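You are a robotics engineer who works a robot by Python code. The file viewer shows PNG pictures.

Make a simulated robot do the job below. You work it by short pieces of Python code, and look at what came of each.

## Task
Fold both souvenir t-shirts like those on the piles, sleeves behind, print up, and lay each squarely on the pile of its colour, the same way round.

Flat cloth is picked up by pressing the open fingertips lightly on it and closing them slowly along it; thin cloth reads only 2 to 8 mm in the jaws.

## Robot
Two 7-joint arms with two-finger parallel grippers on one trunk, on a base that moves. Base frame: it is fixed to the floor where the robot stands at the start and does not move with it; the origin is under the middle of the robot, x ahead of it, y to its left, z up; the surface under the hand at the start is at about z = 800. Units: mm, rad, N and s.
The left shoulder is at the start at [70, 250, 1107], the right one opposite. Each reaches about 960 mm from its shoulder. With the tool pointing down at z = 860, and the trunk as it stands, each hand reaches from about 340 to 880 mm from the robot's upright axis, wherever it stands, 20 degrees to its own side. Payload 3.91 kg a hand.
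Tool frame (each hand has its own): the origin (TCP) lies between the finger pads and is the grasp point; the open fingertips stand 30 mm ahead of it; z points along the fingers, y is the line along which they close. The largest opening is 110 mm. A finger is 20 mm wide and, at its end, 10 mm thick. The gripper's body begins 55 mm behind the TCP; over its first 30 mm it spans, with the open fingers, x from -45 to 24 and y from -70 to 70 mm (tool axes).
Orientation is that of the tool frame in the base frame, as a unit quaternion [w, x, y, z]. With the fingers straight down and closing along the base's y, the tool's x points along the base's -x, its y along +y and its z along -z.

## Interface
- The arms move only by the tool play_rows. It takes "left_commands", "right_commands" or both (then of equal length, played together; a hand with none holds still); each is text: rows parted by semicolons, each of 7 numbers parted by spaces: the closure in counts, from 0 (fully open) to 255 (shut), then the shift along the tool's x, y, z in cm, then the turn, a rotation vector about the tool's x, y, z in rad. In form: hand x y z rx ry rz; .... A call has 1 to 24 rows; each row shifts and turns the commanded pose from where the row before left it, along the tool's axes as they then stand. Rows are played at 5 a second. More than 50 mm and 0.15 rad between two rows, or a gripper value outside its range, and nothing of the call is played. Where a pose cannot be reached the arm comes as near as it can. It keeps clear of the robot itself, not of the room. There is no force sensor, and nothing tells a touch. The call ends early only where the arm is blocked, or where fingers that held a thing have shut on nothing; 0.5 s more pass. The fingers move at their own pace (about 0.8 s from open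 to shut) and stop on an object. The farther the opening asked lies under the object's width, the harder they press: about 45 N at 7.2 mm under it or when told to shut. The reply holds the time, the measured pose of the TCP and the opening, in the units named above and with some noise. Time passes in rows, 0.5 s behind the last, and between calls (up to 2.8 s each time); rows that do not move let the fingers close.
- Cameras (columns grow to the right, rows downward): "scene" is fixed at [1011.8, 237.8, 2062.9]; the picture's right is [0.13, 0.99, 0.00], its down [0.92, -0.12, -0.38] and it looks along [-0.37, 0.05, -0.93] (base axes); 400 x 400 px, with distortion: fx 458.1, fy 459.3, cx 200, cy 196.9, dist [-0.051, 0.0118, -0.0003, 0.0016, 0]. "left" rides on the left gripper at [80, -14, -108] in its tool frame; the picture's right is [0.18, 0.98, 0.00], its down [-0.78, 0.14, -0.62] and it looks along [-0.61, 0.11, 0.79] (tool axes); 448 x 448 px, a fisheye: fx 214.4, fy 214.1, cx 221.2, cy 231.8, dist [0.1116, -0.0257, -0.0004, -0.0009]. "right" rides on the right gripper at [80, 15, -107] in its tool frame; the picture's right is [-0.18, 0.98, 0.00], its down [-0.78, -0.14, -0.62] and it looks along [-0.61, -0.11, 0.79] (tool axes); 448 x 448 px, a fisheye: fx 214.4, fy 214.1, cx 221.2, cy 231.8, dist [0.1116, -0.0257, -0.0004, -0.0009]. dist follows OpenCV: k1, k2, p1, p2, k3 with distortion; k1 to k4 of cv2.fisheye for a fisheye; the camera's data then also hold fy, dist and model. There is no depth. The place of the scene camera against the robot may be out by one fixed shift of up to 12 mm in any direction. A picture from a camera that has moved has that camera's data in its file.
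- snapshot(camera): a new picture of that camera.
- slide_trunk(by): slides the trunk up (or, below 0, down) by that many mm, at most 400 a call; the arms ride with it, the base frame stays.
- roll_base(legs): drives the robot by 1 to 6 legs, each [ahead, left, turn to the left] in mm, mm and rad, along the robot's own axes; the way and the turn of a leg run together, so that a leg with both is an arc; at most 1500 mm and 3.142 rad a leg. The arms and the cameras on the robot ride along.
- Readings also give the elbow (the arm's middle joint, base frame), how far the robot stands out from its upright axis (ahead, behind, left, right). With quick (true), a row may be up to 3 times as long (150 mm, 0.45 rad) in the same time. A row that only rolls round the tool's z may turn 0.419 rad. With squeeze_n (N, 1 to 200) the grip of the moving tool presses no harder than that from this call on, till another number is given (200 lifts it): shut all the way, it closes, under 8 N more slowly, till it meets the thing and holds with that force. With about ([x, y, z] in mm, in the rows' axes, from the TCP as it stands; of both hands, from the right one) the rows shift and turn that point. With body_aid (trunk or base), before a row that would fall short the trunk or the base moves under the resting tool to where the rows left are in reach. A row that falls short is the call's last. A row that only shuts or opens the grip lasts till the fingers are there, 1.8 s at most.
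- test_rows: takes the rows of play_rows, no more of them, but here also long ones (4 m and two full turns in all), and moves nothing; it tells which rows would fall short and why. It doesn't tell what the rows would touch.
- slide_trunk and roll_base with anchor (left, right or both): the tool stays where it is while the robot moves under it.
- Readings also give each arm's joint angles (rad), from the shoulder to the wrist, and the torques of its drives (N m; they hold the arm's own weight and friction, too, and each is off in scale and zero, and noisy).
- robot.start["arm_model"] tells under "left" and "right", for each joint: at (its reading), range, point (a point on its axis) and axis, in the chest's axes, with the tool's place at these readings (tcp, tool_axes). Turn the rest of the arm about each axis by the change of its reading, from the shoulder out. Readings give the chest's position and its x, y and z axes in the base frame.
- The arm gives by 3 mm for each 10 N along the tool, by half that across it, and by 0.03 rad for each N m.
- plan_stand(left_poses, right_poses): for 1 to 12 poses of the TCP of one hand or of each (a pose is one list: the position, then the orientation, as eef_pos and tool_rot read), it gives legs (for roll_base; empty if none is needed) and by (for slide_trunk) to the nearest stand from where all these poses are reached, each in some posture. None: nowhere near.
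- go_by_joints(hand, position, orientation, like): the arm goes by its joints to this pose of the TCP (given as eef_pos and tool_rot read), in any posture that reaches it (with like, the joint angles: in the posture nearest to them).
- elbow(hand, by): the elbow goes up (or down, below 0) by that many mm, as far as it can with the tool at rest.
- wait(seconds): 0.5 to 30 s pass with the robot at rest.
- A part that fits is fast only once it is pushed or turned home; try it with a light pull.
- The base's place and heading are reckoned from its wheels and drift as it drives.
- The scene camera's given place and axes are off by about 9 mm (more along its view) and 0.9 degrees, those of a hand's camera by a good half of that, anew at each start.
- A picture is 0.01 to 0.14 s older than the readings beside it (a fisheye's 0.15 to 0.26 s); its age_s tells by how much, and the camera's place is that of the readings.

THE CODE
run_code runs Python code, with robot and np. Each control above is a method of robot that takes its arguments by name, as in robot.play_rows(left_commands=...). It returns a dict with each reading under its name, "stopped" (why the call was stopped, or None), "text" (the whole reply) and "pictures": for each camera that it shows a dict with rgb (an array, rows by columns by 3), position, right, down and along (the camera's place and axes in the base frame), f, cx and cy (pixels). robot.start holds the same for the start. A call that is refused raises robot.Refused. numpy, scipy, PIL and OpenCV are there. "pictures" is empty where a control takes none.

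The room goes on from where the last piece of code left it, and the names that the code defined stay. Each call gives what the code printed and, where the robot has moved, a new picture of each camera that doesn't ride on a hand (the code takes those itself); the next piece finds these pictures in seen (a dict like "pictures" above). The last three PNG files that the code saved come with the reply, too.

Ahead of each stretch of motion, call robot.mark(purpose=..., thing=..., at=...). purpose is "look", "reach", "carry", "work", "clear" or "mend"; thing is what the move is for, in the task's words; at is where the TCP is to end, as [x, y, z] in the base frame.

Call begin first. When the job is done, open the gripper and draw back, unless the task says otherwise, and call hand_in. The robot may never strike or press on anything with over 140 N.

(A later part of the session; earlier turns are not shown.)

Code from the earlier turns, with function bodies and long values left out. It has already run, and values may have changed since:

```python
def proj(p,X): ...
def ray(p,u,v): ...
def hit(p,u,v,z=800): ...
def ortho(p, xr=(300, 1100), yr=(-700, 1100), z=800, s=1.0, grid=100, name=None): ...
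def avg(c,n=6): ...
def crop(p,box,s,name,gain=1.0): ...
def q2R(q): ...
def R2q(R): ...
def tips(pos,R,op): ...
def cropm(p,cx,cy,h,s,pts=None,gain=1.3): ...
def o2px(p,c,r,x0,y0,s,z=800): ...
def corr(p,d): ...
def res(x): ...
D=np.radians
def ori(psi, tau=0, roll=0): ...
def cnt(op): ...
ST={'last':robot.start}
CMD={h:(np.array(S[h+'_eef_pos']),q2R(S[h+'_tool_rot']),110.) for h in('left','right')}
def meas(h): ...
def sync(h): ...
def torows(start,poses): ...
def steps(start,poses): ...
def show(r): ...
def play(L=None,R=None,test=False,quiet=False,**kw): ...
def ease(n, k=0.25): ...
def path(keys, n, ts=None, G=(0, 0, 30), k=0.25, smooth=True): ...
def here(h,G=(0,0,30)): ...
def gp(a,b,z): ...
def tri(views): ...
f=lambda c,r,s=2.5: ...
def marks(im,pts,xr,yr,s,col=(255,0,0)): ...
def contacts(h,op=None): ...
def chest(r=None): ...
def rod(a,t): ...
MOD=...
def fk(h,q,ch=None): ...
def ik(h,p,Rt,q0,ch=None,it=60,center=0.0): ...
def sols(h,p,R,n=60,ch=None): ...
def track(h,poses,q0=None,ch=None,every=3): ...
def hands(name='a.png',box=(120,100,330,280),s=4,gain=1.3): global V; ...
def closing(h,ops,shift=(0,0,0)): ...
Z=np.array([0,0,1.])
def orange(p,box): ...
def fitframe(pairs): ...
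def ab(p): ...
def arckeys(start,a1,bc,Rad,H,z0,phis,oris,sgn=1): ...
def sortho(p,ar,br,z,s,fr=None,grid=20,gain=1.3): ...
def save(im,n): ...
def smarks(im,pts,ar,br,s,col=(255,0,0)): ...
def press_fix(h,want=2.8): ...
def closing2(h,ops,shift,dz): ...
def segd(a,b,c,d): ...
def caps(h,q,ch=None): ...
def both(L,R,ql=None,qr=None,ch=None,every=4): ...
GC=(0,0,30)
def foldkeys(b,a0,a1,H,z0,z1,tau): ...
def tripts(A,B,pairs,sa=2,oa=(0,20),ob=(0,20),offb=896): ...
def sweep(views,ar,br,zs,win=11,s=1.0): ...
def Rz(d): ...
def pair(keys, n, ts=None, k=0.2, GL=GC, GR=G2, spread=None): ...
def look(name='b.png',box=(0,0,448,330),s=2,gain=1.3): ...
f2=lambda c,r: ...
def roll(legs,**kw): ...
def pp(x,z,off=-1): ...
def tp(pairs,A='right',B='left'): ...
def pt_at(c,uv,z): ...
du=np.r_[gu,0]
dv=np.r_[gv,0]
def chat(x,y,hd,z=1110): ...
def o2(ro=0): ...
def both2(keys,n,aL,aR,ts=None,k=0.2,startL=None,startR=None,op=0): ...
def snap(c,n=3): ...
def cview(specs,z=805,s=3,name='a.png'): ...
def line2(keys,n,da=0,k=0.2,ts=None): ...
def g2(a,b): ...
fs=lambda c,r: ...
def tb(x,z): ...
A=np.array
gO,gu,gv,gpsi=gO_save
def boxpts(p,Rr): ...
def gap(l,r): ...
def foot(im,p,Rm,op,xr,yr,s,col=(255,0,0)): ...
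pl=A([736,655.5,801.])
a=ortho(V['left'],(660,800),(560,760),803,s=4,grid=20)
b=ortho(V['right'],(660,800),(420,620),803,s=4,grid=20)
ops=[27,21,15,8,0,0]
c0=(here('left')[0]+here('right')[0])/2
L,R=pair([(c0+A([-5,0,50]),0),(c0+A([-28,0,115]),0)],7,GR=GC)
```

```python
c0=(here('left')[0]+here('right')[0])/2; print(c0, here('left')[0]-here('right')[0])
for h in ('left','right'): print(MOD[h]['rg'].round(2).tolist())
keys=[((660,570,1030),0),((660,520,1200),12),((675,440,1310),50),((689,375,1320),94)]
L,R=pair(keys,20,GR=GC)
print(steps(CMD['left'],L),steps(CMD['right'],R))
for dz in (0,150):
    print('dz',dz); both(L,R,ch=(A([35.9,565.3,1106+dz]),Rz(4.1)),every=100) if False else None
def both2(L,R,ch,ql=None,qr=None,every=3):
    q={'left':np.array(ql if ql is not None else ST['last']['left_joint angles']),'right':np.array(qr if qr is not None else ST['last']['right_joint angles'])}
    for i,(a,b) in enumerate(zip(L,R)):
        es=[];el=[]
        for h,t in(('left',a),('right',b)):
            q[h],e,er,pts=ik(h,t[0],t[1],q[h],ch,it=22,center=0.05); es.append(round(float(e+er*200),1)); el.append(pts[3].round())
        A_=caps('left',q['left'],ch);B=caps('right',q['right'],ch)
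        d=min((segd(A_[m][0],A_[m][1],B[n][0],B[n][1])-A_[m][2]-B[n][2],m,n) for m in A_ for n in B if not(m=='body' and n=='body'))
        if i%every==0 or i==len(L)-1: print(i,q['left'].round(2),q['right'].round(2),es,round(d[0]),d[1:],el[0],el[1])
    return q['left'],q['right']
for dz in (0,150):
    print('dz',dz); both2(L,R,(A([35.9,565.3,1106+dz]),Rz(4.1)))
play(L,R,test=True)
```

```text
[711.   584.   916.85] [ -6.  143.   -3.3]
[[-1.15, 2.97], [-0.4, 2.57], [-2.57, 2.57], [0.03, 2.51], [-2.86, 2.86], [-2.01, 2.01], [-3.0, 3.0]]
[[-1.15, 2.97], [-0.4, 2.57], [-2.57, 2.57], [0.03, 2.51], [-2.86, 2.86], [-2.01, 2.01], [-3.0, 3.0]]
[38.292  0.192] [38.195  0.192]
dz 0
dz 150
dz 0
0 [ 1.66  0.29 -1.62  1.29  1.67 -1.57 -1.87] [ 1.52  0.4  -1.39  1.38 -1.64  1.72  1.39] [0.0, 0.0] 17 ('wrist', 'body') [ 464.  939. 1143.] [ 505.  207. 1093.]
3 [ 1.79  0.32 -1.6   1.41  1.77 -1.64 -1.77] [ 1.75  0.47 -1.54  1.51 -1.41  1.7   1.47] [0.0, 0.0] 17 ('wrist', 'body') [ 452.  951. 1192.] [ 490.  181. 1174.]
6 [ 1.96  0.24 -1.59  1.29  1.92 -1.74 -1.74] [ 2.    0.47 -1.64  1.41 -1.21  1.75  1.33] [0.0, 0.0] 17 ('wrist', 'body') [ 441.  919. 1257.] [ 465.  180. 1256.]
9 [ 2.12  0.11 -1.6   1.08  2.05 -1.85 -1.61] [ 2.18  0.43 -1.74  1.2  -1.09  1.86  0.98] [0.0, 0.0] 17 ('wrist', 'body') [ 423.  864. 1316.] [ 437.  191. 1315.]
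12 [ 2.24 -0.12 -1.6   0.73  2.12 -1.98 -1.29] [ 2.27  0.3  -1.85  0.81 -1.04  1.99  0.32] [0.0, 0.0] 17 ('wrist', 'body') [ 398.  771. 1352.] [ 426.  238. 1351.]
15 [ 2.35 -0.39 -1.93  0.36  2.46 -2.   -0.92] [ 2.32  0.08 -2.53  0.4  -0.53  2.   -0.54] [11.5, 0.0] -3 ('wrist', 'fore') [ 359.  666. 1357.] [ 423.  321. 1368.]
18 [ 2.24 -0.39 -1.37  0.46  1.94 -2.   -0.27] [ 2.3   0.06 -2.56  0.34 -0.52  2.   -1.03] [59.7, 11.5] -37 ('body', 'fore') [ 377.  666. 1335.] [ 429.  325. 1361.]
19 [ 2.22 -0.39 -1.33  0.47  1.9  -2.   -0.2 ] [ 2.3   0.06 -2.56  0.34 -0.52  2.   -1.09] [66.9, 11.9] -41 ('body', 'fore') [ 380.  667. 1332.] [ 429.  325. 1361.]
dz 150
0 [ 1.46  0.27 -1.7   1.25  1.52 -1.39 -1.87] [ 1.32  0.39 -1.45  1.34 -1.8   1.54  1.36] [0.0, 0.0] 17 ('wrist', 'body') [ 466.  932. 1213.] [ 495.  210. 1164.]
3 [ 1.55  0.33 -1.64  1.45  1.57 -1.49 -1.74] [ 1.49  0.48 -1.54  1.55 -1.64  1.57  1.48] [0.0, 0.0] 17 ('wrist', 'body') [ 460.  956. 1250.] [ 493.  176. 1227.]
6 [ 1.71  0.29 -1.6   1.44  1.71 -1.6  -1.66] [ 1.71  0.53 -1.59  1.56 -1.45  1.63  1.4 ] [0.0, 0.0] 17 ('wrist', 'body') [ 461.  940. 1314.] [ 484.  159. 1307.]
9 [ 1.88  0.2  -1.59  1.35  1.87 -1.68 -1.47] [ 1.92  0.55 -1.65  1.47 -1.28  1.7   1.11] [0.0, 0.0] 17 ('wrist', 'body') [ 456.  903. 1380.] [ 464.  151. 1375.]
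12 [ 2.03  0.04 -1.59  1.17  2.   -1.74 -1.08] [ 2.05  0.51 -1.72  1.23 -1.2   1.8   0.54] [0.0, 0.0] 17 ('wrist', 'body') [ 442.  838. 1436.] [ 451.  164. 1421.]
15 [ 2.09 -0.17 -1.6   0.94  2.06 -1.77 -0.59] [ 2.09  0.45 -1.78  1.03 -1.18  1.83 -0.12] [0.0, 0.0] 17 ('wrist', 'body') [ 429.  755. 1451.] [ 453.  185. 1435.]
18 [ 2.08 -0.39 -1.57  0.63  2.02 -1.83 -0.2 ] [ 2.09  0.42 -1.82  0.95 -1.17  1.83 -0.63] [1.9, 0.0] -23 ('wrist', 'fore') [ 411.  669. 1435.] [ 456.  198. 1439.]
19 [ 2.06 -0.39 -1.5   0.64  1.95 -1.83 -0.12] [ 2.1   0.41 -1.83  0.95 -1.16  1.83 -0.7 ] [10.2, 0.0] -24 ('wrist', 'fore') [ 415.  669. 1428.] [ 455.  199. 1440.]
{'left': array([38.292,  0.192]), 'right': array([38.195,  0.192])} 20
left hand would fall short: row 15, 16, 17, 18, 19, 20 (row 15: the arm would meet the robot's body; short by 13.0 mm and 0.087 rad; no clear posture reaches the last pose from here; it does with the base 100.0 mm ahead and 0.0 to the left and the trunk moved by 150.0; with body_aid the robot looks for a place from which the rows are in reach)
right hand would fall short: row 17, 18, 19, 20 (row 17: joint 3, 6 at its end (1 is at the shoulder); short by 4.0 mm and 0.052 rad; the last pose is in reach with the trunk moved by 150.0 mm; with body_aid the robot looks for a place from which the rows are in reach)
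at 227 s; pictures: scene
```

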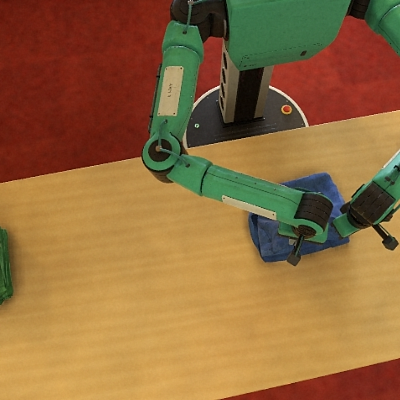

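```python
old_frame=(gO.copy(),gu.copy(),gv.copy(),gpsi)
def setframe(O,deg):
    global gO,gu,gv,gpsi,du,dv
    gO=np.array(O,float); gu=A([np.cos(D(deg)),np.sin(D(deg))]); gv=A([gu[1],-gu[0]]); gpsi=deg-90; du=np.r_[gu,0]; dv=np.r_[gv,0]
def tcp(pt,Rm,o=0): return (pt-Rm@A([0,0,30.]),Rm,o)
for dz in (60,):
  ch=(A([35.9,565.3,1106+dz]),Rz(4.1))
  for s in (-1,1):
    setframe(A([420,593])+A([0,s*70]),4)
    seq=[(s*99,803,0),(s*20,950,0),(-s*61,1008,0),(s*60,900,-s*10),(s*194,818,-s*24),(s*100,900,0),(-s*4,803,0),(s*115,978,0),(s*60,893,s*10),(-s*19,818,s*25)]
    for far in ('left','right'):
        print('first side b sign',s,'far',far)
        F=[tcp(gp(457,b,z),o2(ro)) for b,z,ro in seq]; N=[tcp(gp(13,b,z),o2(ro)) for b,z,ro in seq]
        both2(*((F,N) if far=='left' else (N,F)),ch,every=1)
```

```text
first side b sign -1 far left
0 [ 1.38 -0.23 -1.65  0.08  1.6  -1.36 -2.82] [ 1.2   0.27 -1.62  1.99 -1.95  1.58  1.73] [44.3, 0.0] 35 ('upper', 'wrist') [ 469.  733. 1093.] [ 491.  258. 1026.]
1 [ 1.57 -0.33 -1.62  0.08  1.63 -1.54 -2.73] [ 1.48  0.47 -1.47  2.2  -1.6   1.67  1.73] [56.1, 0.0] 53 ('upper', 'wrist') [ 466.  696. 1168.] [ 495.  181. 1134.]
2 [ 1.65 -0.39 -1.6   0.08  1.65 -1.58 -2.64] [ 1.62  0.71 -1.43  2.29 -1.42  1.68  1.6 ] [93.8, 0.0] 94 ('upper', 'body') [ 457.  672. 1196.] [ 452.   95. 1186.]
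3 [ 1.5  -0.24 -1.54  0.08  1.69 -1.44 -2.84] [ 1.56  0.25 -1.71  2.05 -1.6   1.62  1.8 ] [32.9, 0.0] 17 ('upper', 'wrist') [ 475.  731. 1140.] [ 517.  266. 1161.]
4 [ 1.34  0.12 -1.39  0.34  1.77 -1.33 -2.92] [ 1.47 -0.24 -1.88  1.51 -1.56  1.7   1.77] [36.2, 0.0] -8 ('upper', 'wrist') [ 472.  872. 1082.] [ 492.  461. 1125.]
5 [ 1.51 -0.25 -1.58  0.04  1.57 -1.5  -2.84] [ 1.59  0.25 -1.72  2.05 -1.62  1.44  1.81] [32.0, 0.0] 9 ('upper', 'wrist') [ 473.  725. 1143.] [ 517.  268. 1170.]
6 [ 1.37 -0.37 -1.61  0.04  1.54 -1.38 -2.73] [ 1.45  0.51 -1.89  2.16 -1.87  1.33  1.71] [77.7, 0.0] 75 ('upper', 'wrist') [ 454.  682. 1095.] [ 488.  166. 1119.]
7 [ 1.61 -0.09 -1.55  0.34  1.57 -1.6  -2.71] [ 1.72  0.22 -1.62  2.02 -1.45  1.5   1.8 ] [32.5, 0.0] 51 ('upper', 'wrist') [ 484.  789. 1183.] [ 515.  280. 1223.]
8 [ 1.51 -0.2  -1.65  0.34  1.47 -1.56 -2.59] [ 1.55  0.46 -1.73  2.19 -1.71  1.28  1.74] [62.5, 0.0] 105 ('upper', 'wrist') [ 478.  746. 1143.] [ 497.  184. 1156.]
9 [ 1.44 -0.26 -1.78  0.34  1.36 -1.61 -2.44] [ 1.32  0.85 -1.78  2.26 -1.9   0.95  1.44] [156.8, 0.0] 193 ('fore', 'body') [ 470.  724. 1113.] [ 410.   51. 1094.]
first side b sign -1 far right
0 [ 1.42  0.4  -1.84  2.1   1.28 -1.36 -1.4 ] [ 1.35 -0.18 -1.44  0.34 -1.82  1.41  0.53] [0.0, 69.9] 103 ('wrist', 'upper') [ 444.  983. 1107.] [ 493.  438. 1083.]
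1 [ 1.64  0.22 -1.62  2.03  1.61 -1.51 -1.34] [ 1.54 -0.07 -1.41  0.38 -1.74  1.58  0.45] [0.0, 33.6] 58 ('wrist', 'upper') [ 473.  911. 1193.] [ 513.  396. 1159.]
2 [ 1.74  0.02 -1.56  1.82  1.74 -1.54 -1.34] [ 1.65 -0.13 -1.42  0.04 -1.71  1.65  0.18] [0.0, 12.1] -43 ('wrist', 'upper') [ 479.  831. 1236.] [ 506.  419. 1200.]
3 [ 1.55  0.42 -1.7   2.17  1.45 -1.29 -1.39] [ 1.5  -0.33 -1.54  0.04 -1.8   1.56  0.38] [0.0, 51.8] 41 ('wrist', 'upper') [ 446.  990. 1157.] [ 480.  492. 1142.]
4 [ 1.32  0.96 -1.77  2.27  1.29 -0.95 -1.81] [ 1.4  -0.39 -1.67  0.04 -1.92  1.58  0.58] [0.0, 194.0] 179 ('body', 'upper') [ 299. 1149. 1104.] [ 464.  515. 1105.]
5 [ 1.56  0.43 -1.7   2.17  1.49 -1.46 -1.4 ] [ 1.5  -0.33 -1.46  0.04 -1.72  1.5   0.38] [0.0, 52.5] 41 ('wrist', 'upper') [ 445.  991. 1161.] [ 480.  493. 1143.]
6 [ 1.4   0.14 -1.8   1.9   1.33 -1.39 -1.34] [ 1.37 -0.2  -1.48  0.04 -1.71  1.38  0.25] [0.0, 34.0] 15 ('wrist', 'upper') [ 473.  881. 1096.] [ 493.  445. 1094.]
7 [ 1.69  0.48 -1.6   2.2   1.68 -1.53 -1.42] [ 1.6  -0.35 -1.46  0.04 -1.68  1.59  0.39] [0.0, 56.8] 47 ('wrist', 'upper') [ 433. 1009. 1212.] [ 477.  498. 1182.]
8 [ 1.62  0.2  -1.78  2.02  1.58 -1.54 -1.33] [ 1.49 -0.24 -1.4   0.04 -1.6   1.45  0.27] [0.0, 29.1] 5 ('wrist', 'upper') [ 475.  906. 1185.] [ 494.  459. 1138.]
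9 [ 1.52 -0.17 -1.92  1.62  1.6  -1.66 -1.34] [ 1.33  0.07 -1.29  0.34 -1.47  1.33  0.18] [0.0, 22.9] 2 ('wrist', 'upper') [ 480.  759. 1142.] [ 510.  338. 1075.]
first side b sign 1 far left
0 [ 1.38 -0.3  -1.66  0.08  1.6  -1.36 -2.76] [ 1.19  0.43 -1.6   2.07 -1.96  1.58  1.65] [71.5, 0.0] 57 ('upper', 'wrist') [ 463.  707. 1094.] [ 476.  197. 1028.]
1 [ 1.57 -0.21 -1.62  0.08  1.63 -1.55 -2.85] [ 1.47  0.2  -1.47  1.99 -1.63  1.69  1.78] [35.0, 0.0] 1 ('upper', 'wrist') [ 478.  741. 1168.] [ 517.  285. 1128.]
2 [ 1.65 -0.11 -1.6   0.08  1.62 -1.64 -2.95] [ 1.64  0.   -1.47  1.79 -1.48  1.65  1.8 ] [21.2, 0.0] -42 ('upper', 'wrist') [ 482.  781. 1198.] [ 517.  366. 1195.]
3 [ 1.51 -0.3  -1.7   0.08  1.52 -1.54 -2.76] [ 1.45  0.42 -1.6   2.13 -1.73  1.39  1.72] [59.3, 0.0] 42 ('upper', 'wrist') [ 468.  706. 1142.] [ 500.  201. 1122.]
4 [ 1.41 -0.39 -1.82  0.08  1.42 -1.55 -2.55] [ 1.22  0.95 -1.64  2.25 -1.85  1.02  1.31] [181.7, 0.0] 173 ('fore', 'body') [ 453.  673. 1105.] [ 377.   24. 1079.]
5 [ 1.51 -0.31 -1.62  0.08  1.6  -1.48 -2.76] [ 1.49  0.42 -1.63  2.14 -1.68  1.53  1.72] [59.8, 0.0] 42 ('upper', 'wrist') [ 468.  705. 1143.] [ 501.  199. 1136.]
6 [ 1.38 -0.18 -1.63  0.08  1.59 -1.37 -2.88] [ 1.36  0.14 -1.76  1.87 -1.83  1.43  1.77] [42.9, 0.0] 15 ('upper', 'wrist') [ 473.  754. 1093.] [ 511.  311. 1081.]
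7 [ 1.61 -0.32 -1.59  0.08  1.62 -1.57 -2.74] [ 1.66  0.47 -1.57  2.17 -1.48  1.56  1.7 ] [64.1, 0.0] 48 ('upper', 'wrist') [ 467.  698. 1182.] [ 496.  183. 1200.]
8 [ 1.49 -0.21 -1.52  0.08  1.68 -1.43 -2.87] [ 1.61  0.2  -1.77  1.99 -1.57  1.55  1.79] [37.7, 0.0] 6 ('upper', 'wrist') [ 476.  740. 1137.] [ 519.  288. 1179.]
9 [ 1.37 -0.05 -1.37  0.07  1.79 -1.35 -2.99] [ 1.53 -0.18 -1.92  1.59 -1.53  1.66  1.77] [51.3, 0.0] -15 ('upper', 'wrist') [ 477.  804. 1091.] [ 502.  436. 1143.]
first side b sign 1 far right
0 [ 1.43  0.25 -1.83  1.97  1.32 -1.36 -1.38] [ 1.35 -0.11 -1.43  0.34 -1.81  1.41  0.46] [0.0, 60.9] 74 ('wrist', 'upper') [ 465.  925. 1106.] [ 501.  410. 1084.]
1 [ 1.67  0.49 -1.66  2.19  1.62 -1.48 -1.45] [ 1.54 -0.2  -1.4   0.34 -1.77  1.58  0.55] [0.0, 73.4] 103 ('body', 'upper') [ 432. 1013. 1202.] [ 499.  446. 1157.]
2 [ 1.78  0.73 -1.61  2.27  1.76 -1.55 -1.61] [ 1.61 -0.25 -1.39  0.34 -1.76  1.62  0.63] [0.0, 117.8] 144 ('body', 'upper') [ 370. 1090. 1232.] [ 492.  465. 1184.]
3 [ 1.66  0.25 -1.79  2.04  1.59 -1.52 -1.37] [ 1.46 -0.12 -1.34  0.34 -1.69  1.46  0.45] [0.0, 49.4] 62 ('wrist', 'upper') [ 469.  926. 1197.] [ 507.  413. 1127.]
4 [ 1.52 -0.24 -1.91  1.51  1.62 -1.65 -1.39] [ 1.37 -0.03 -1.21  0.04 -1.53  1.37 -0.01] [0.0, 25.2] -17 ('wrist', 'upper') [ 475.  731. 1140.] [ 510.  377. 1094.]
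5 [ 1.62  0.26 -1.75  2.04  1.54 -1.4  -1.37] [ 1.5  -0.25 -1.44  0.04 -1.73  1.5   0.3 ] [0.0, 42.9] 11 ('wrist', 'upper') [ 469.  928. 1183.] [ 492.  465. 1143.]
6 [ 1.48  0.52 -1.9   2.14  1.29 -1.3  -1.47] [ 1.37 -0.36 -1.48  0.04 -1.76  1.38  0.42] [0.0, 89.5] 79 ('wrist', 'upper') [ 426. 1023. 1128.] [ 467.  505. 1096.]
7 [ 1.72  0.23 -1.63  2.01  1.7  -1.49 -1.38] [ 1.61 -0.24 -1.44  0.04 -1.7   1.6   0.28] [0.0, 38.0] 1 ('wrist', 'upper') [ 468.  918. 1226.] [ 495.  459. 1183.]
8 [ 1.55  0.48 -1.72  2.17  1.44 -1.28 -1.44] [ 1.49 -0.34 -1.55  0.04 -1.8   1.54  0.4 ] [0.0, 68.3] 51 ('wrist', 'upper') [ 435. 1010. 1157.] [ 477.  498. 1140.]
9 [ 1.32  0.86 -1.76  2.23  1.28 -0.95 -1.74] [ 1.4  -0.39 -1.69  0.04 -1.91  1.57  0.55] [0.0, 164.2] 153 ('body', 'upper') [ 330. 1125. 1096.] [ 464.  515. 1104.]
at 227 s; pictures: none, as the robot has not moved
```

```python
CMD0={h:CMD[h] for h in CMD}
def trial(th,O,dz,tilt,verbose=True):
    setframe(O,th)
    for h in CMD: CMD[h]=(CMD0[h][0]+Z*dz,CMD0[h][1],CMD0[h][2])
    t=th-2.4
    keys=[((600,560,1180),0.3*t,0.5*tilt),(gp(20,0,1300),0.9*t,tilt),(gp(-25,0,1325),t,tilt)]
    L1,R1=pair(keys,14,GR=GC)
    CMD['left']=L1[-1]; CMD['right']=R1[-1]
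    keys=[(gp(10,0,1285),0,0),(gp(90,0,1245),0,-0.2*tilt),(gp(220,0,1130),0,-0.6*tilt),(gp(350,0,1000),0,-0.8*tilt)]
    L2,R2=pair(keys,16,GR=GC)
    for h in CMD: CMD[h]=CMD0[h]
    ch=(A([35.9,565.3,1106+dz]),Rz(4.1))
    q=both2(L1+L2,R1+R2,ch,every=3)
    hem=tcp(gp(13,-65,803),o2())
    both2([L2[-1]]*2,[hem]*2,ch,*q,every=5)
for th,O,dz,tilt in((40,(500,450),150,-30),(40,(500,450),200,-20),(55,(540,440),200,-20)):
    print(th,O,dz,tilt); trial(th,O,dz,tilt)
```

```text
40 (500, 450) 150 -30
0 [ 1.66  0.3  -1.63  1.32  1.65 -1.55 -1.84] [ 1.52  0.41 -1.39  1.4  -1.66  1.71  1.39] [0.0, 0.0] 17 ('wrist', 'body') [ 463.  944. 1293.] [ 504.  204. 1242.]
3 [ 1.81  0.39 -1.63  1.67  1.63 -1.54 -1.48] [ 1.73  0.54 -1.52  1.72 -1.56  1.61  1.48] [0.0, 0.0] 17 ('wrist', 'body') [ 441.  977. 1346.] [ 481.  154. 1313.]
6 [ 2.01  0.35 -1.64  1.87  1.67 -1.58 -1.09] [ 1.91  0.68 -1.55  1.95 -1.52  1.53  1.43] [0.0, 0.0] 17 ('wrist', 'body') [ 422.  958. 1419.] [ 441.  104. 1363.]
9 [ 2.25  0.12 -1.66  1.83  1.81 -1.67 -0.72] [ 2.    0.9  -1.47  2.07 -1.45  1.46  1.14] [0.0, 0.0] 17 ('wrist', 'body') [ 393.  867. 1508.] [ 381.   36. 1368.]
12 [ 2.41 -0.06 -1.61  1.69  2.01 -1.75 -0.55] [ 2.08  1.05 -1.39  2.1  -1.28  1.5   0.92] [0.0, 0.0] 17 ('wrist', 'body') [ 351.  793. 1555.] [ 332.   -4. 1364.]
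15 [ 2.4  -0.05 -1.65  1.73  1.99 -1.71 -0.53] [ 2.04  1.04 -1.42  2.12 -1.32  1.46  0.91] [0.0, 0.0] 17 ('wrist', 'body') [ 357.  796. 1549.] [ 337.   -2. 1358.]
18 [ 2.24  0.11 -1.75  1.77  1.88 -1.62 -0.64] [ 1.95  0.81 -1.52  1.93 -1.42  1.42  0.91] [0.0, 0.0] 17 ('wrist', 'body') [ 396.  865. 1504.] [ 407.   61. 1364.]
21 [ 2.06  0.26 -1.8   1.73  1.77 -1.53 -0.8 ] [ 1.86  0.59 -1.62  1.66 -1.44  1.41  0.85] [0.0, 0.0] 17 ('wrist', 'body') [ 426.  925. 1437.] [ 464.  137. 1353.]
24 [ 1.86  0.36 -1.81  1.61  1.67 -1.47 -0.98] [ 1.74  0.36 -1.69  1.34 -1.46  1.39  0.73] [0.0, 0.0] 17 ('wrist', 'body') [ 441.  964. 1364.] [ 504.  222. 1320.]
27 [ 1.68  0.39 -1.78  1.41  1.59 -1.43 -1.19] [ 1.61  0.11 -1.7   0.91 -1.48  1.38  0.55] [0.0, 0.0] 17 ('wrist', 'body') [ 449.  979. 1295.] [ 520.  322. 1270.]
29 [ 1.61  0.39 -1.75  1.34  1.54 -1.42 -1.26] [ 1.56  0.01 -1.69  0.71 -1.5   1.38  0.46] [0.0, 0.0] 17 ('wrist', 'body') [ 450.  979. 1270.] [ 518.  363. 1250.]
0 [ 1.6   0.4  -1.73  1.34  1.53 -1.43 -1.26] [ 1.35  0.5  -1.99  1.97 -1.98  1.19  0.96] [0.0, 0.0] 202 ('body', 'cam') [ 450.  980. 1266.] [ 481.  168. 1169.]
1 [ 1.59  0.4  -1.72  1.34  1.52 -1.44 -1.26] [ 1.32  0.51 -1.95  1.97 -1.99  1.21  0.95] [0.0, 0.0] 202 ('body', 'cam') [ 450.  980. 1263.] [ 477.  164. 1160.]
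40 (500, 450) 200 -20
0 [ 1.66  0.3  -1.63  1.33  1.65 -1.55 -1.83] [ 1.52  0.41 -1.39  1.4  -1.66  1.71  1.39] [0.0, 0.0] 17 ('wrist', 'body') [ 463.  944. 1341.] [ 503.  203. 1290.]
3 [ 1.76  0.39 -1.64  1.7   1.63 -1.53 -1.43] [ 1.68  0.55 -1.53  1.74 -1.57  1.59  1.47] [0.0, 0.0] 17 ('wrist', 'body') [ 444.  977. 1380.] [ 481.  150. 1346.]
6 [ 1.93  0.33 -1.65  1.87  1.68 -1.56 -1.03] [ 1.83  0.69 -1.57  1.95 -1.51  1.53  1.38] [0.0, 0.0] 17 ('wrist', 'body') [ 436.  955. 1441.] [ 446.  102. 1390.]
9 [ 2.13  0.14 -1.64  1.84  1.83 -1.62 -0.69] [ 1.95  0.87 -1.52  2.04 -1.41  1.51  1.1 ] [0.0, 0.0] 17 ('wrist', 'body') [ 419.  878. 1518.] [ 395.   45. 1408.]
12 [ 2.27 -0.01 -1.6   1.75  2.01 -1.67 -0.51] [ 2.05  1.   -1.47  2.1  -1.26  1.56  0.92] [0.0, 0.0] 17 ('wrist', 'body') [ 391.  815. 1565.] [ 349.    8. 1414.]
15 [ 2.25  0.   -1.64  1.78  1.98 -1.63 -0.49] [ 2.02  0.99 -1.52  2.1  -1.31  1.51  0.92] [0.0, 0.0] 17 ('wrist', 'body') [ 396.  820. 1558.] [ 355.   11. 1410.]
18 [ 2.11  0.16 -1.74  1.8   1.86 -1.56 -0.63] [ 1.92  0.77 -1.6   1.9  -1.4   1.45  0.9 ] [0.0, 0.0] 17 ('wrist', 'body') [ 423.  885. 1511.] [ 422.   76. 1409.]
21 [ 1.94  0.29 -1.79  1.73  1.74 -1.49 -0.8 ] [ 1.81  0.55 -1.68  1.63 -1.45  1.41  0.84] [0.0, 0.0] 17 ('wrist', 'body') [ 441.  938. 1444.] [ 475.  151. 1388.]
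24 [ 1.76  0.37 -1.8   1.59  1.63 -1.44 -1.  ] [ 1.68  0.33 -1.72  1.3  -1.48  1.38  0.72] [0.0, 0.0] 17 ('wrist', 'body') [ 449.  969. 1375.] [ 510.  235. 1346.]
27 [ 1.58  0.39 -1.77  1.38  1.54 -1.39 -1.21] [ 1.54  0.07 -1.72  0.83 -1.5   1.37  0.52] [0.0, 0.0] 17 ('wrist', 'body') [ 451.  978. 1309.] [ 520.  338. 1291.]
29 [ 1.52  0.39 -1.73  1.29  1.5  -1.39 -1.29] [ 1.48 -0.04 -1.69  0.61 -1.53  1.37  0.41] [0.0, 0.0] 17 ('wrist', 'body') [ 451.  976. 1285.] [ 514.  383. 1270.]
0 [ 1.51  0.39 -1.71  1.29  1.49 -1.4  -1.29] [ 1.26  0.48 -2.    1.88 -2.05  1.14  0.95] [0.0, 0.0] 205 ('body', 'cam') [ 451.  977. 1281.] [ 475.  176. 1186.]
1 [ 1.5   0.39 -1.69  1.29  1.48 -1.41 -1.29] [ 1.23  0.49 -1.97  1.88 -2.07  1.17  0.93] [0.0, 0.0] 205 ('body', 'cam') [ 450.  977. 1278.] [ 470.  171. 1177.]
55 (540, 440) 200 -20
0 [ 1.66  0.3  -1.63  1.33  1.65 -1.55 -1.82] [ 1.52  0.41 -1.4   1.41 -1.66  1.71  1.39] [0.0, 0.0] 17 ('wrist', 'body') [ 462.  945. 1342.] [ 503.  203. 1290.]
3 [ 1.77  0.39 -1.65  1.72  1.63 -1.53 -1.37] [ 1.68  0.55 -1.53  1.74 -1.57  1.59  1.42] [0.0, 0.0] 17 ('wrist', 'body') [ 444.  978. 1381.] [ 481.  150. 1345.]
6 [ 1.93  0.31 -1.66  1.85  1.69 -1.57 -0.92] [ 1.81  0.68 -1.56  1.89 -1.51  1.51  1.21] [0.0, 0.0] 17 ('wrist', 'body') [ 438.  945. 1444.] [ 450.  105. 1384.]
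9 [ 2.13  0.08 -1.67  1.72  1.87 -1.66 -0.55] [ 1.9   0.83 -1.5   1.9  -1.39  1.48  0.8 ] [0.0, 0.0] 17 ('wrist', 'body') [ 423.  852. 1519.] [ 408.   56. 1398.]
12 [ 2.25 -0.11 -1.64  1.55  2.04 -1.73 -0.37] [ 1.97  0.95 -1.47  1.9  -1.25  1.55  0.53] [0.0, 0.0] 17 ('wrist', 'body') [ 396.  776. 1556.] [ 370.   22. 1405.]
15 [ 2.23 -0.09 -1.68  1.59  2.02 -1.69 -0.34] [ 1.96  0.93 -1.52  1.91 -1.27  1.49  0.52] [0.0, 0.0] 17 ('wrist', 'body') [ 402.  782. 1548.] [ 376.   26. 1402.]
18 [ 2.11  0.1  -1.76  1.7   1.91 -1.6  -0.43] [ 1.88  0.7  -1.6   1.74 -1.35  1.43  0.55] [0.0, 0.0] 17 ('wrist', 'body') [ 427.  863. 1510.] [ 441.   99. 1404.]
21 [ 1.95  0.28 -1.81  1.73  1.78 -1.52 -0.56] [ 1.79  0.46 -1.67  1.5  -1.4   1.4   0.53] [0.0, 0.0] 17 ('wrist', 'body') [ 440.  935. 1449.] [ 490.  185. 1385.]
24 [ 1.78  0.42 -1.82  1.67  1.65 -1.45 -0.72] [ 1.67  0.22 -1.71  1.18 -1.44  1.38  0.45] [0.0, 0.0] 17 ('wrist', 'body') [ 439.  988. 1381.] [ 517.  279. 1344.]
27 [ 1.61  0.5  -1.79  1.53  1.54 -1.39 -0.91] [ 1.53 -0.07 -1.71  0.68 -1.48  1.38  0.25] [0.0, 0.0] 17 ('wrist', 'body') [ 431. 1017. 1317.] [ 513.  396. 1287.]
29 [ 1.54  0.52 -1.75  1.47  1.5  -1.39 -0.98] [ 1.47 -0.23 -1.68  0.39 -1.51  1.38  0.12] [0.0, 0.0] 17 ('wrist', 'body') [ 428. 1022. 1293.] [ 494.  455. 1265.]
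0 [ 1.52  0.52 -1.73  1.47  1.48 -1.4  -0.98] [ 1.27  0.52 -2.    1.84 -2.02  1.12  0.59] [0.0, 0.0] 205 ('body', 'cam') [ 427. 1023. 1288.] [ 470.  160. 1193.]
1 [ 1.51  0.52 -1.72  1.47  1.47 -1.41 -0.98] [ 1.24  0.53 -1.96  1.84 -2.03  1.14  0.58] [0.0, 0.0] 205 ('body', 'cam') [ 427. 1024. 1285.] [ 465.  156. 1184.]
at 227 s; pictures: none, as the robot has not moved
```

```python
setframe((500,450),40)
robot.mark(purpose="mend",thing="blue t-shirt (lift it by the shoulders till it hangs open)",at=list(map(float,gp(-20,-70,1340))))
r=robot.slide_trunk(by=150); ST['last']=r
print(r['text'])
for h in CMD:
    o=CMD[h][2]; sync(h); print(CMD[h][0],CMD[h][2],o)
```

```text
time_s: 229.7
left_eef_pos: [708.4, 653.9, 1095.0]
left_tool_rot: [-0.002, 0.985, 0.172, 0.001]
left_opening: 3.0
left_joint angles: [1.669, 0.276, -1.642, 1.279, 1.667, -1.555, -1.869]
left_joint torques: [22.24, 2.24, 8.27, -1.46, -0.08, -0.27, 0.11]
left_elbow: [464.2, 937.1, 1292.9]
right_eef_pos: [714.2, 511.9, 1098.5]
right_tool_rot: [0.0, 0.985, -0.173, 0.0]
right_opening: 2.7
right_joint angles: [1.471, 0.396, -1.318, 1.375, -1.709, 1.759, 1.372]
right_joint torques: [23.72, 2.57, 8.81, 2.18, -0.65, 0.51, 0.26]
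right_elbow: [502.0, 211.1, 1224.0]
trunk travel left (down, up): [-692.0, 248.0]
robot x, y, heading: [32.0, 561.6, 0.067]
stands out: [780.0, 290.0, 410.0, 470.0]
chest position: [37.2, 565.1, 1256.1]
chest axes: [[0.9974, 0.0714, -0.0054], [-0.0714, 0.9974, 0.0003], [0.0054, 0.0001, 1.0]]
[ 708.4  653.9 1095. ] 0 0
[ 714.2  511.9 1098.5] 0 0
at 230 s; pictures: scene
```

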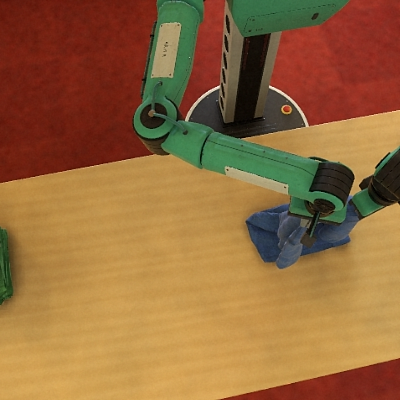

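```python
t=40-2.4; tilt=-25
keys=[((650,555,1180),0.3*t,0.4*tilt),(gp(45,-5,1285),0.85*t,0.9*tilt),(gp(-15,0,1312),t,tilt)]
L,R=pair(keys,13,GR=GC)
play(L,R,test=True)
r=play(L,R)
look(box=(0,0,448,448))
crop(snap('scene'),(180,60,400,280),5,'c.png',1.3)
```

```text
{'left': array([38.858,  0.086]), 'right': array([33.393,  0.086])} 13
every row is in reach
t 236.4 stopped None
left [ 433.9  485.8 1337.6] err [ 0.656 -0.795  0.177] rot [-0.001 -0.002 -0.003] open 3.0 
   q [2.342, -0.037, -1.564, 1.689, 2.012, -1.766, -0.527] tq [12.9, 11.26, 6.49, -5.72, -0.04, -0.47, 0.06] elb [370.1, 805.0, 1536.0]
right [ 523.3  377.4 1340.8] err [-1.175 -0.226 -0.141] rot [ 0.002 -0.    -0.006] open 2.7 
   q [1.747, 0.939, -0.988, 2.08, -1.347, 1.772, 0.97] tq [13.38, -0.93, 6.46, -4.15, -1.08, 0.0, 0.31] elb [383.8, 26.1, 1312.0]
at 241 s; pictures: scene, b.png, c.png
```

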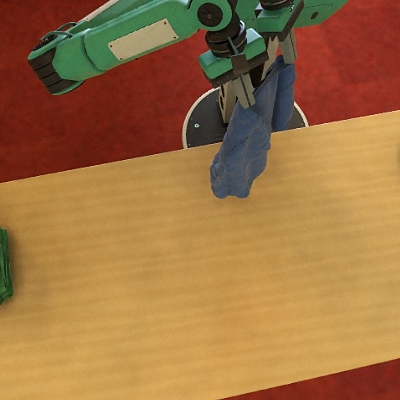

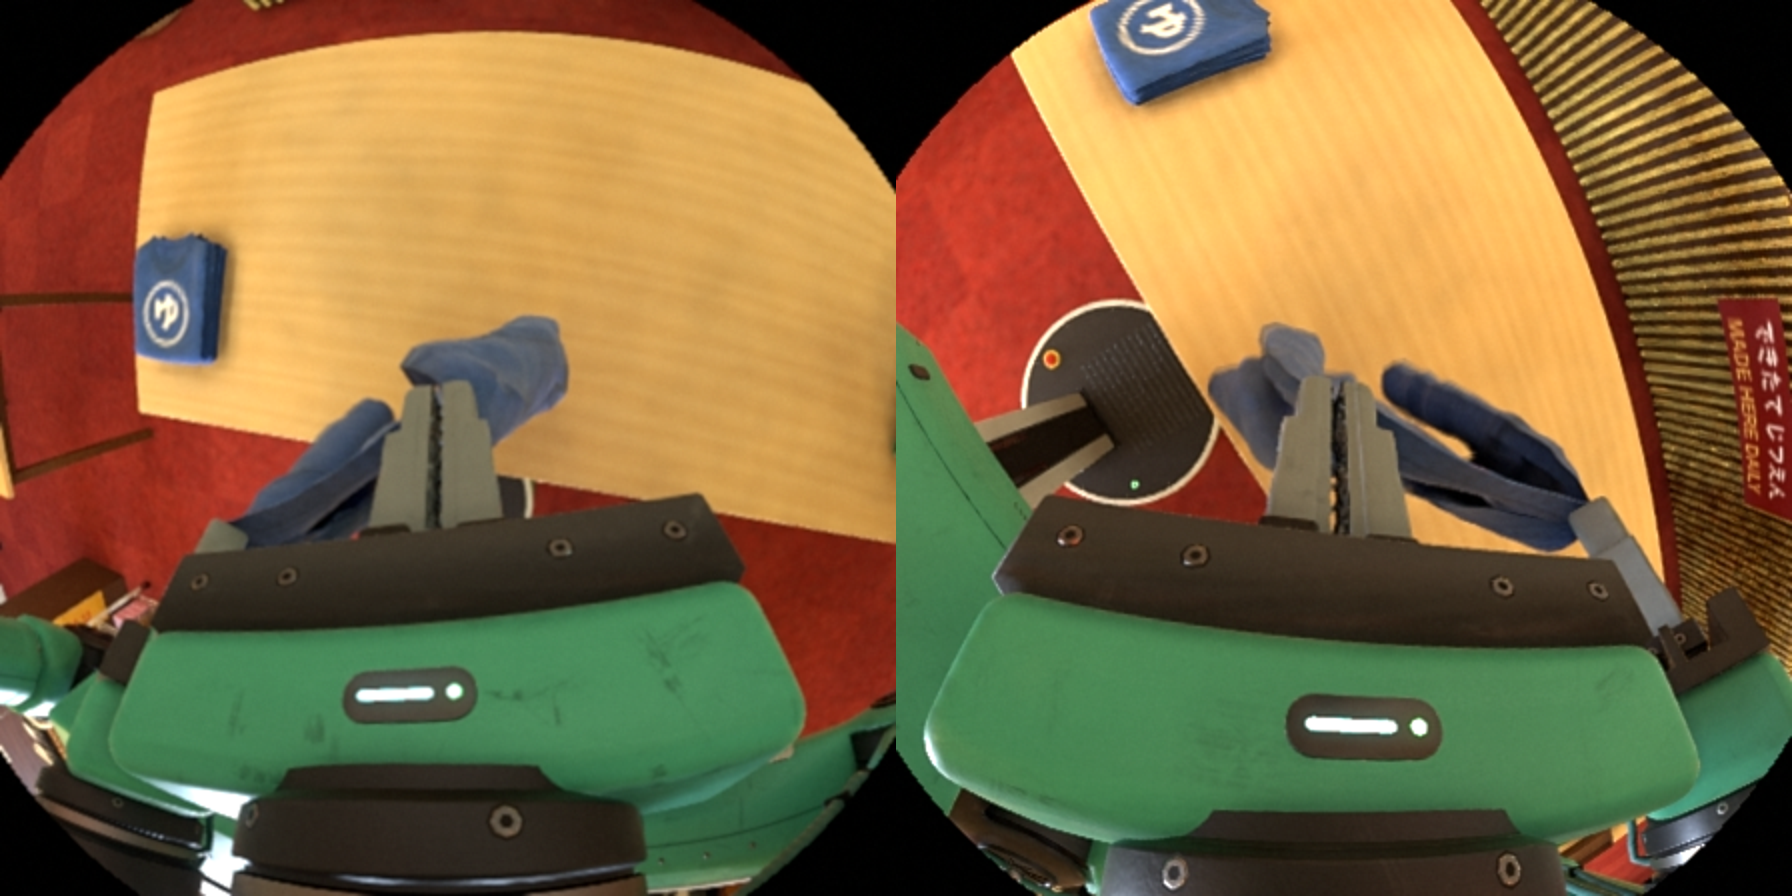

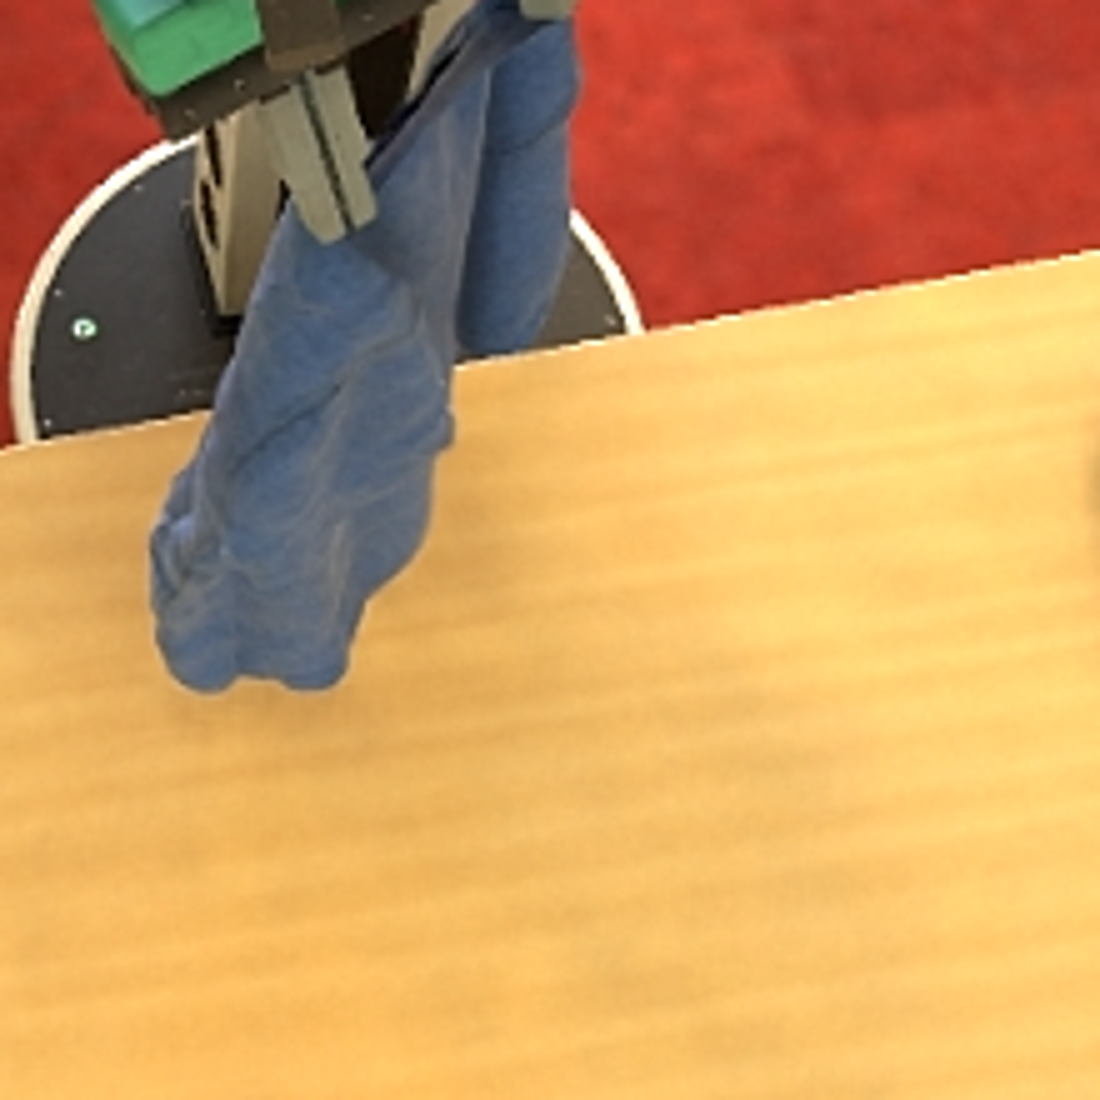

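```python
keys=[(gp(20,0,1286),0,0),(gp(95,0,1245),0,5),(gp(215,0,1140),0,14),(gp(315,0,1045),0,19)]
L,R=pair(keys,16,GR=GC)
robot.mark(purpose="mend",thing="blue t-shirt (lay it out again, print up)",at=list(map(float,L[-1][0])))
r=play(L,R)
look(box=(0,0,448,448))
crop(snap('scene'),(180,60,400,280),5,'c.png',1.3)
```

```text
t 244.8 stopped None
left [ 693.3  706.2 1073. ] err [-0.009  1.316 -0.081] rot [ 0.001 -0.007  0.003] open 3.0 
   q [1.785, 0.38, -1.873, 1.456, 1.679, -1.388, -1.162] tq [21.09, 0.2, 8.17, -2.48, 0.06, -0.41, 0.04] elb [443.2, 976.0, 1332.0]
right [ 784.1  596.7 1077.5] err [-0.444  0.783  0.914] rot [ 0.005 -0.004 -0.001] open 2.7 
   q [1.501, 0.157, -1.384, 1.002, -1.747, 1.569, 0.59] tq [26.0, 2.05, 7.26, 2.11, -1.05, 0.12, 0.24] elb [518.1, 305.9, 1233.1]
at 246 s; pictures: scene, b.png, c.png
```

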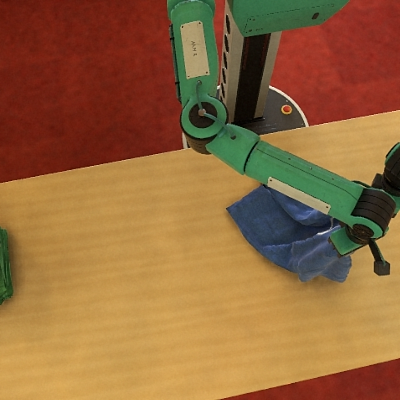

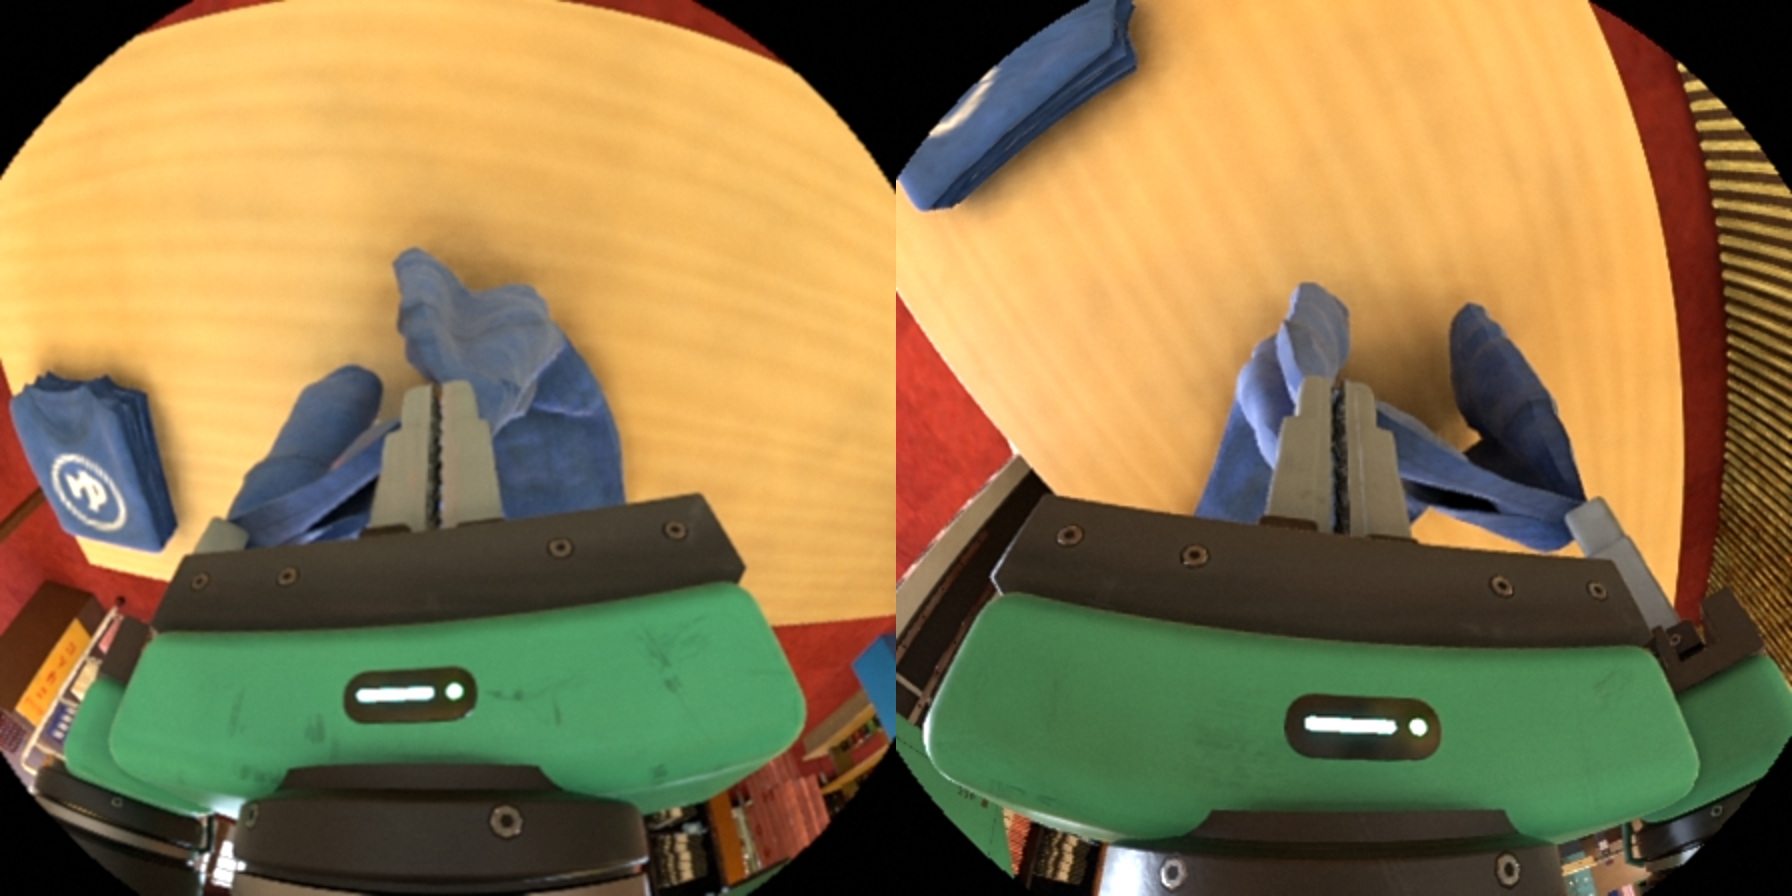

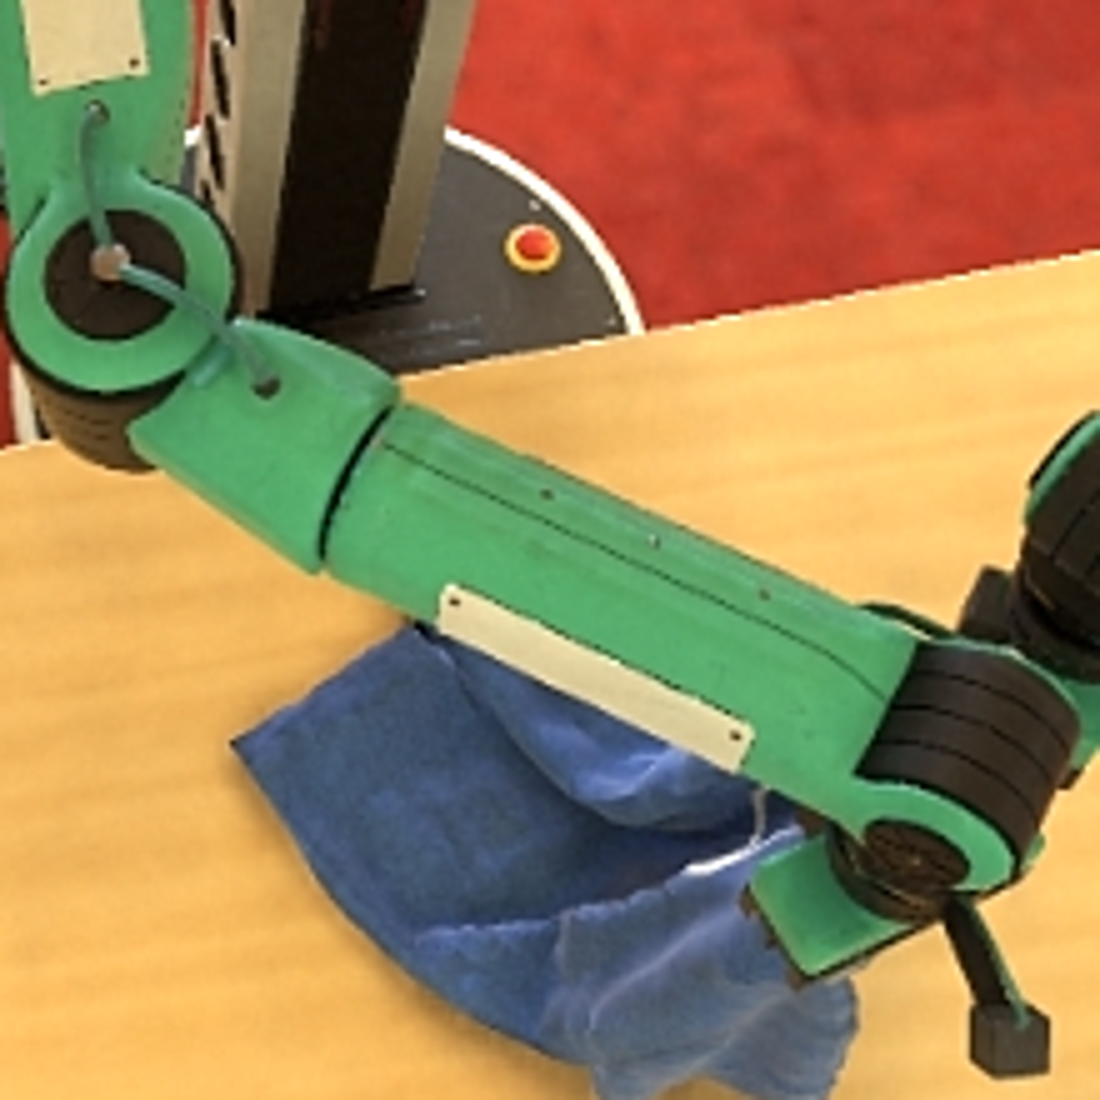

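```python
sc=snap('scene',6)
im=ortho(sc,(340,900),(250,850),803,s=2,grid=50); save(np.clip(im*1.5,0,255).astype(np.uint8),'a.png')
a=ortho(V['left'],(340,900),(300,900),803,s=1.5,grid=50); b=ortho(V['right'],(340,900),(300,900),803,s=1.5,grid=50)
save(np.clip(np.hstack([b,a])*1.4,0,255).astype(np.uint8),'c.png')
tp({'Lsleeve tip':((365,368),(1308,284)),'Rsleeve tip':((410,250),(1470,305))})
print(gp(0,0,800),gp(0,-182,800),gp(0,182,800))
```

```text
Lsleeve tip [676.6 703.  722.6] [3.8 4.3]
Rsleeve tip [817.2 648.1 801.1] [0.4 0.4]
[500. 450. 800.] [383.013 589.42  800.   ] [616.987 310.58  800.   ]
at 246 s; pictures: a.png, c.png
```

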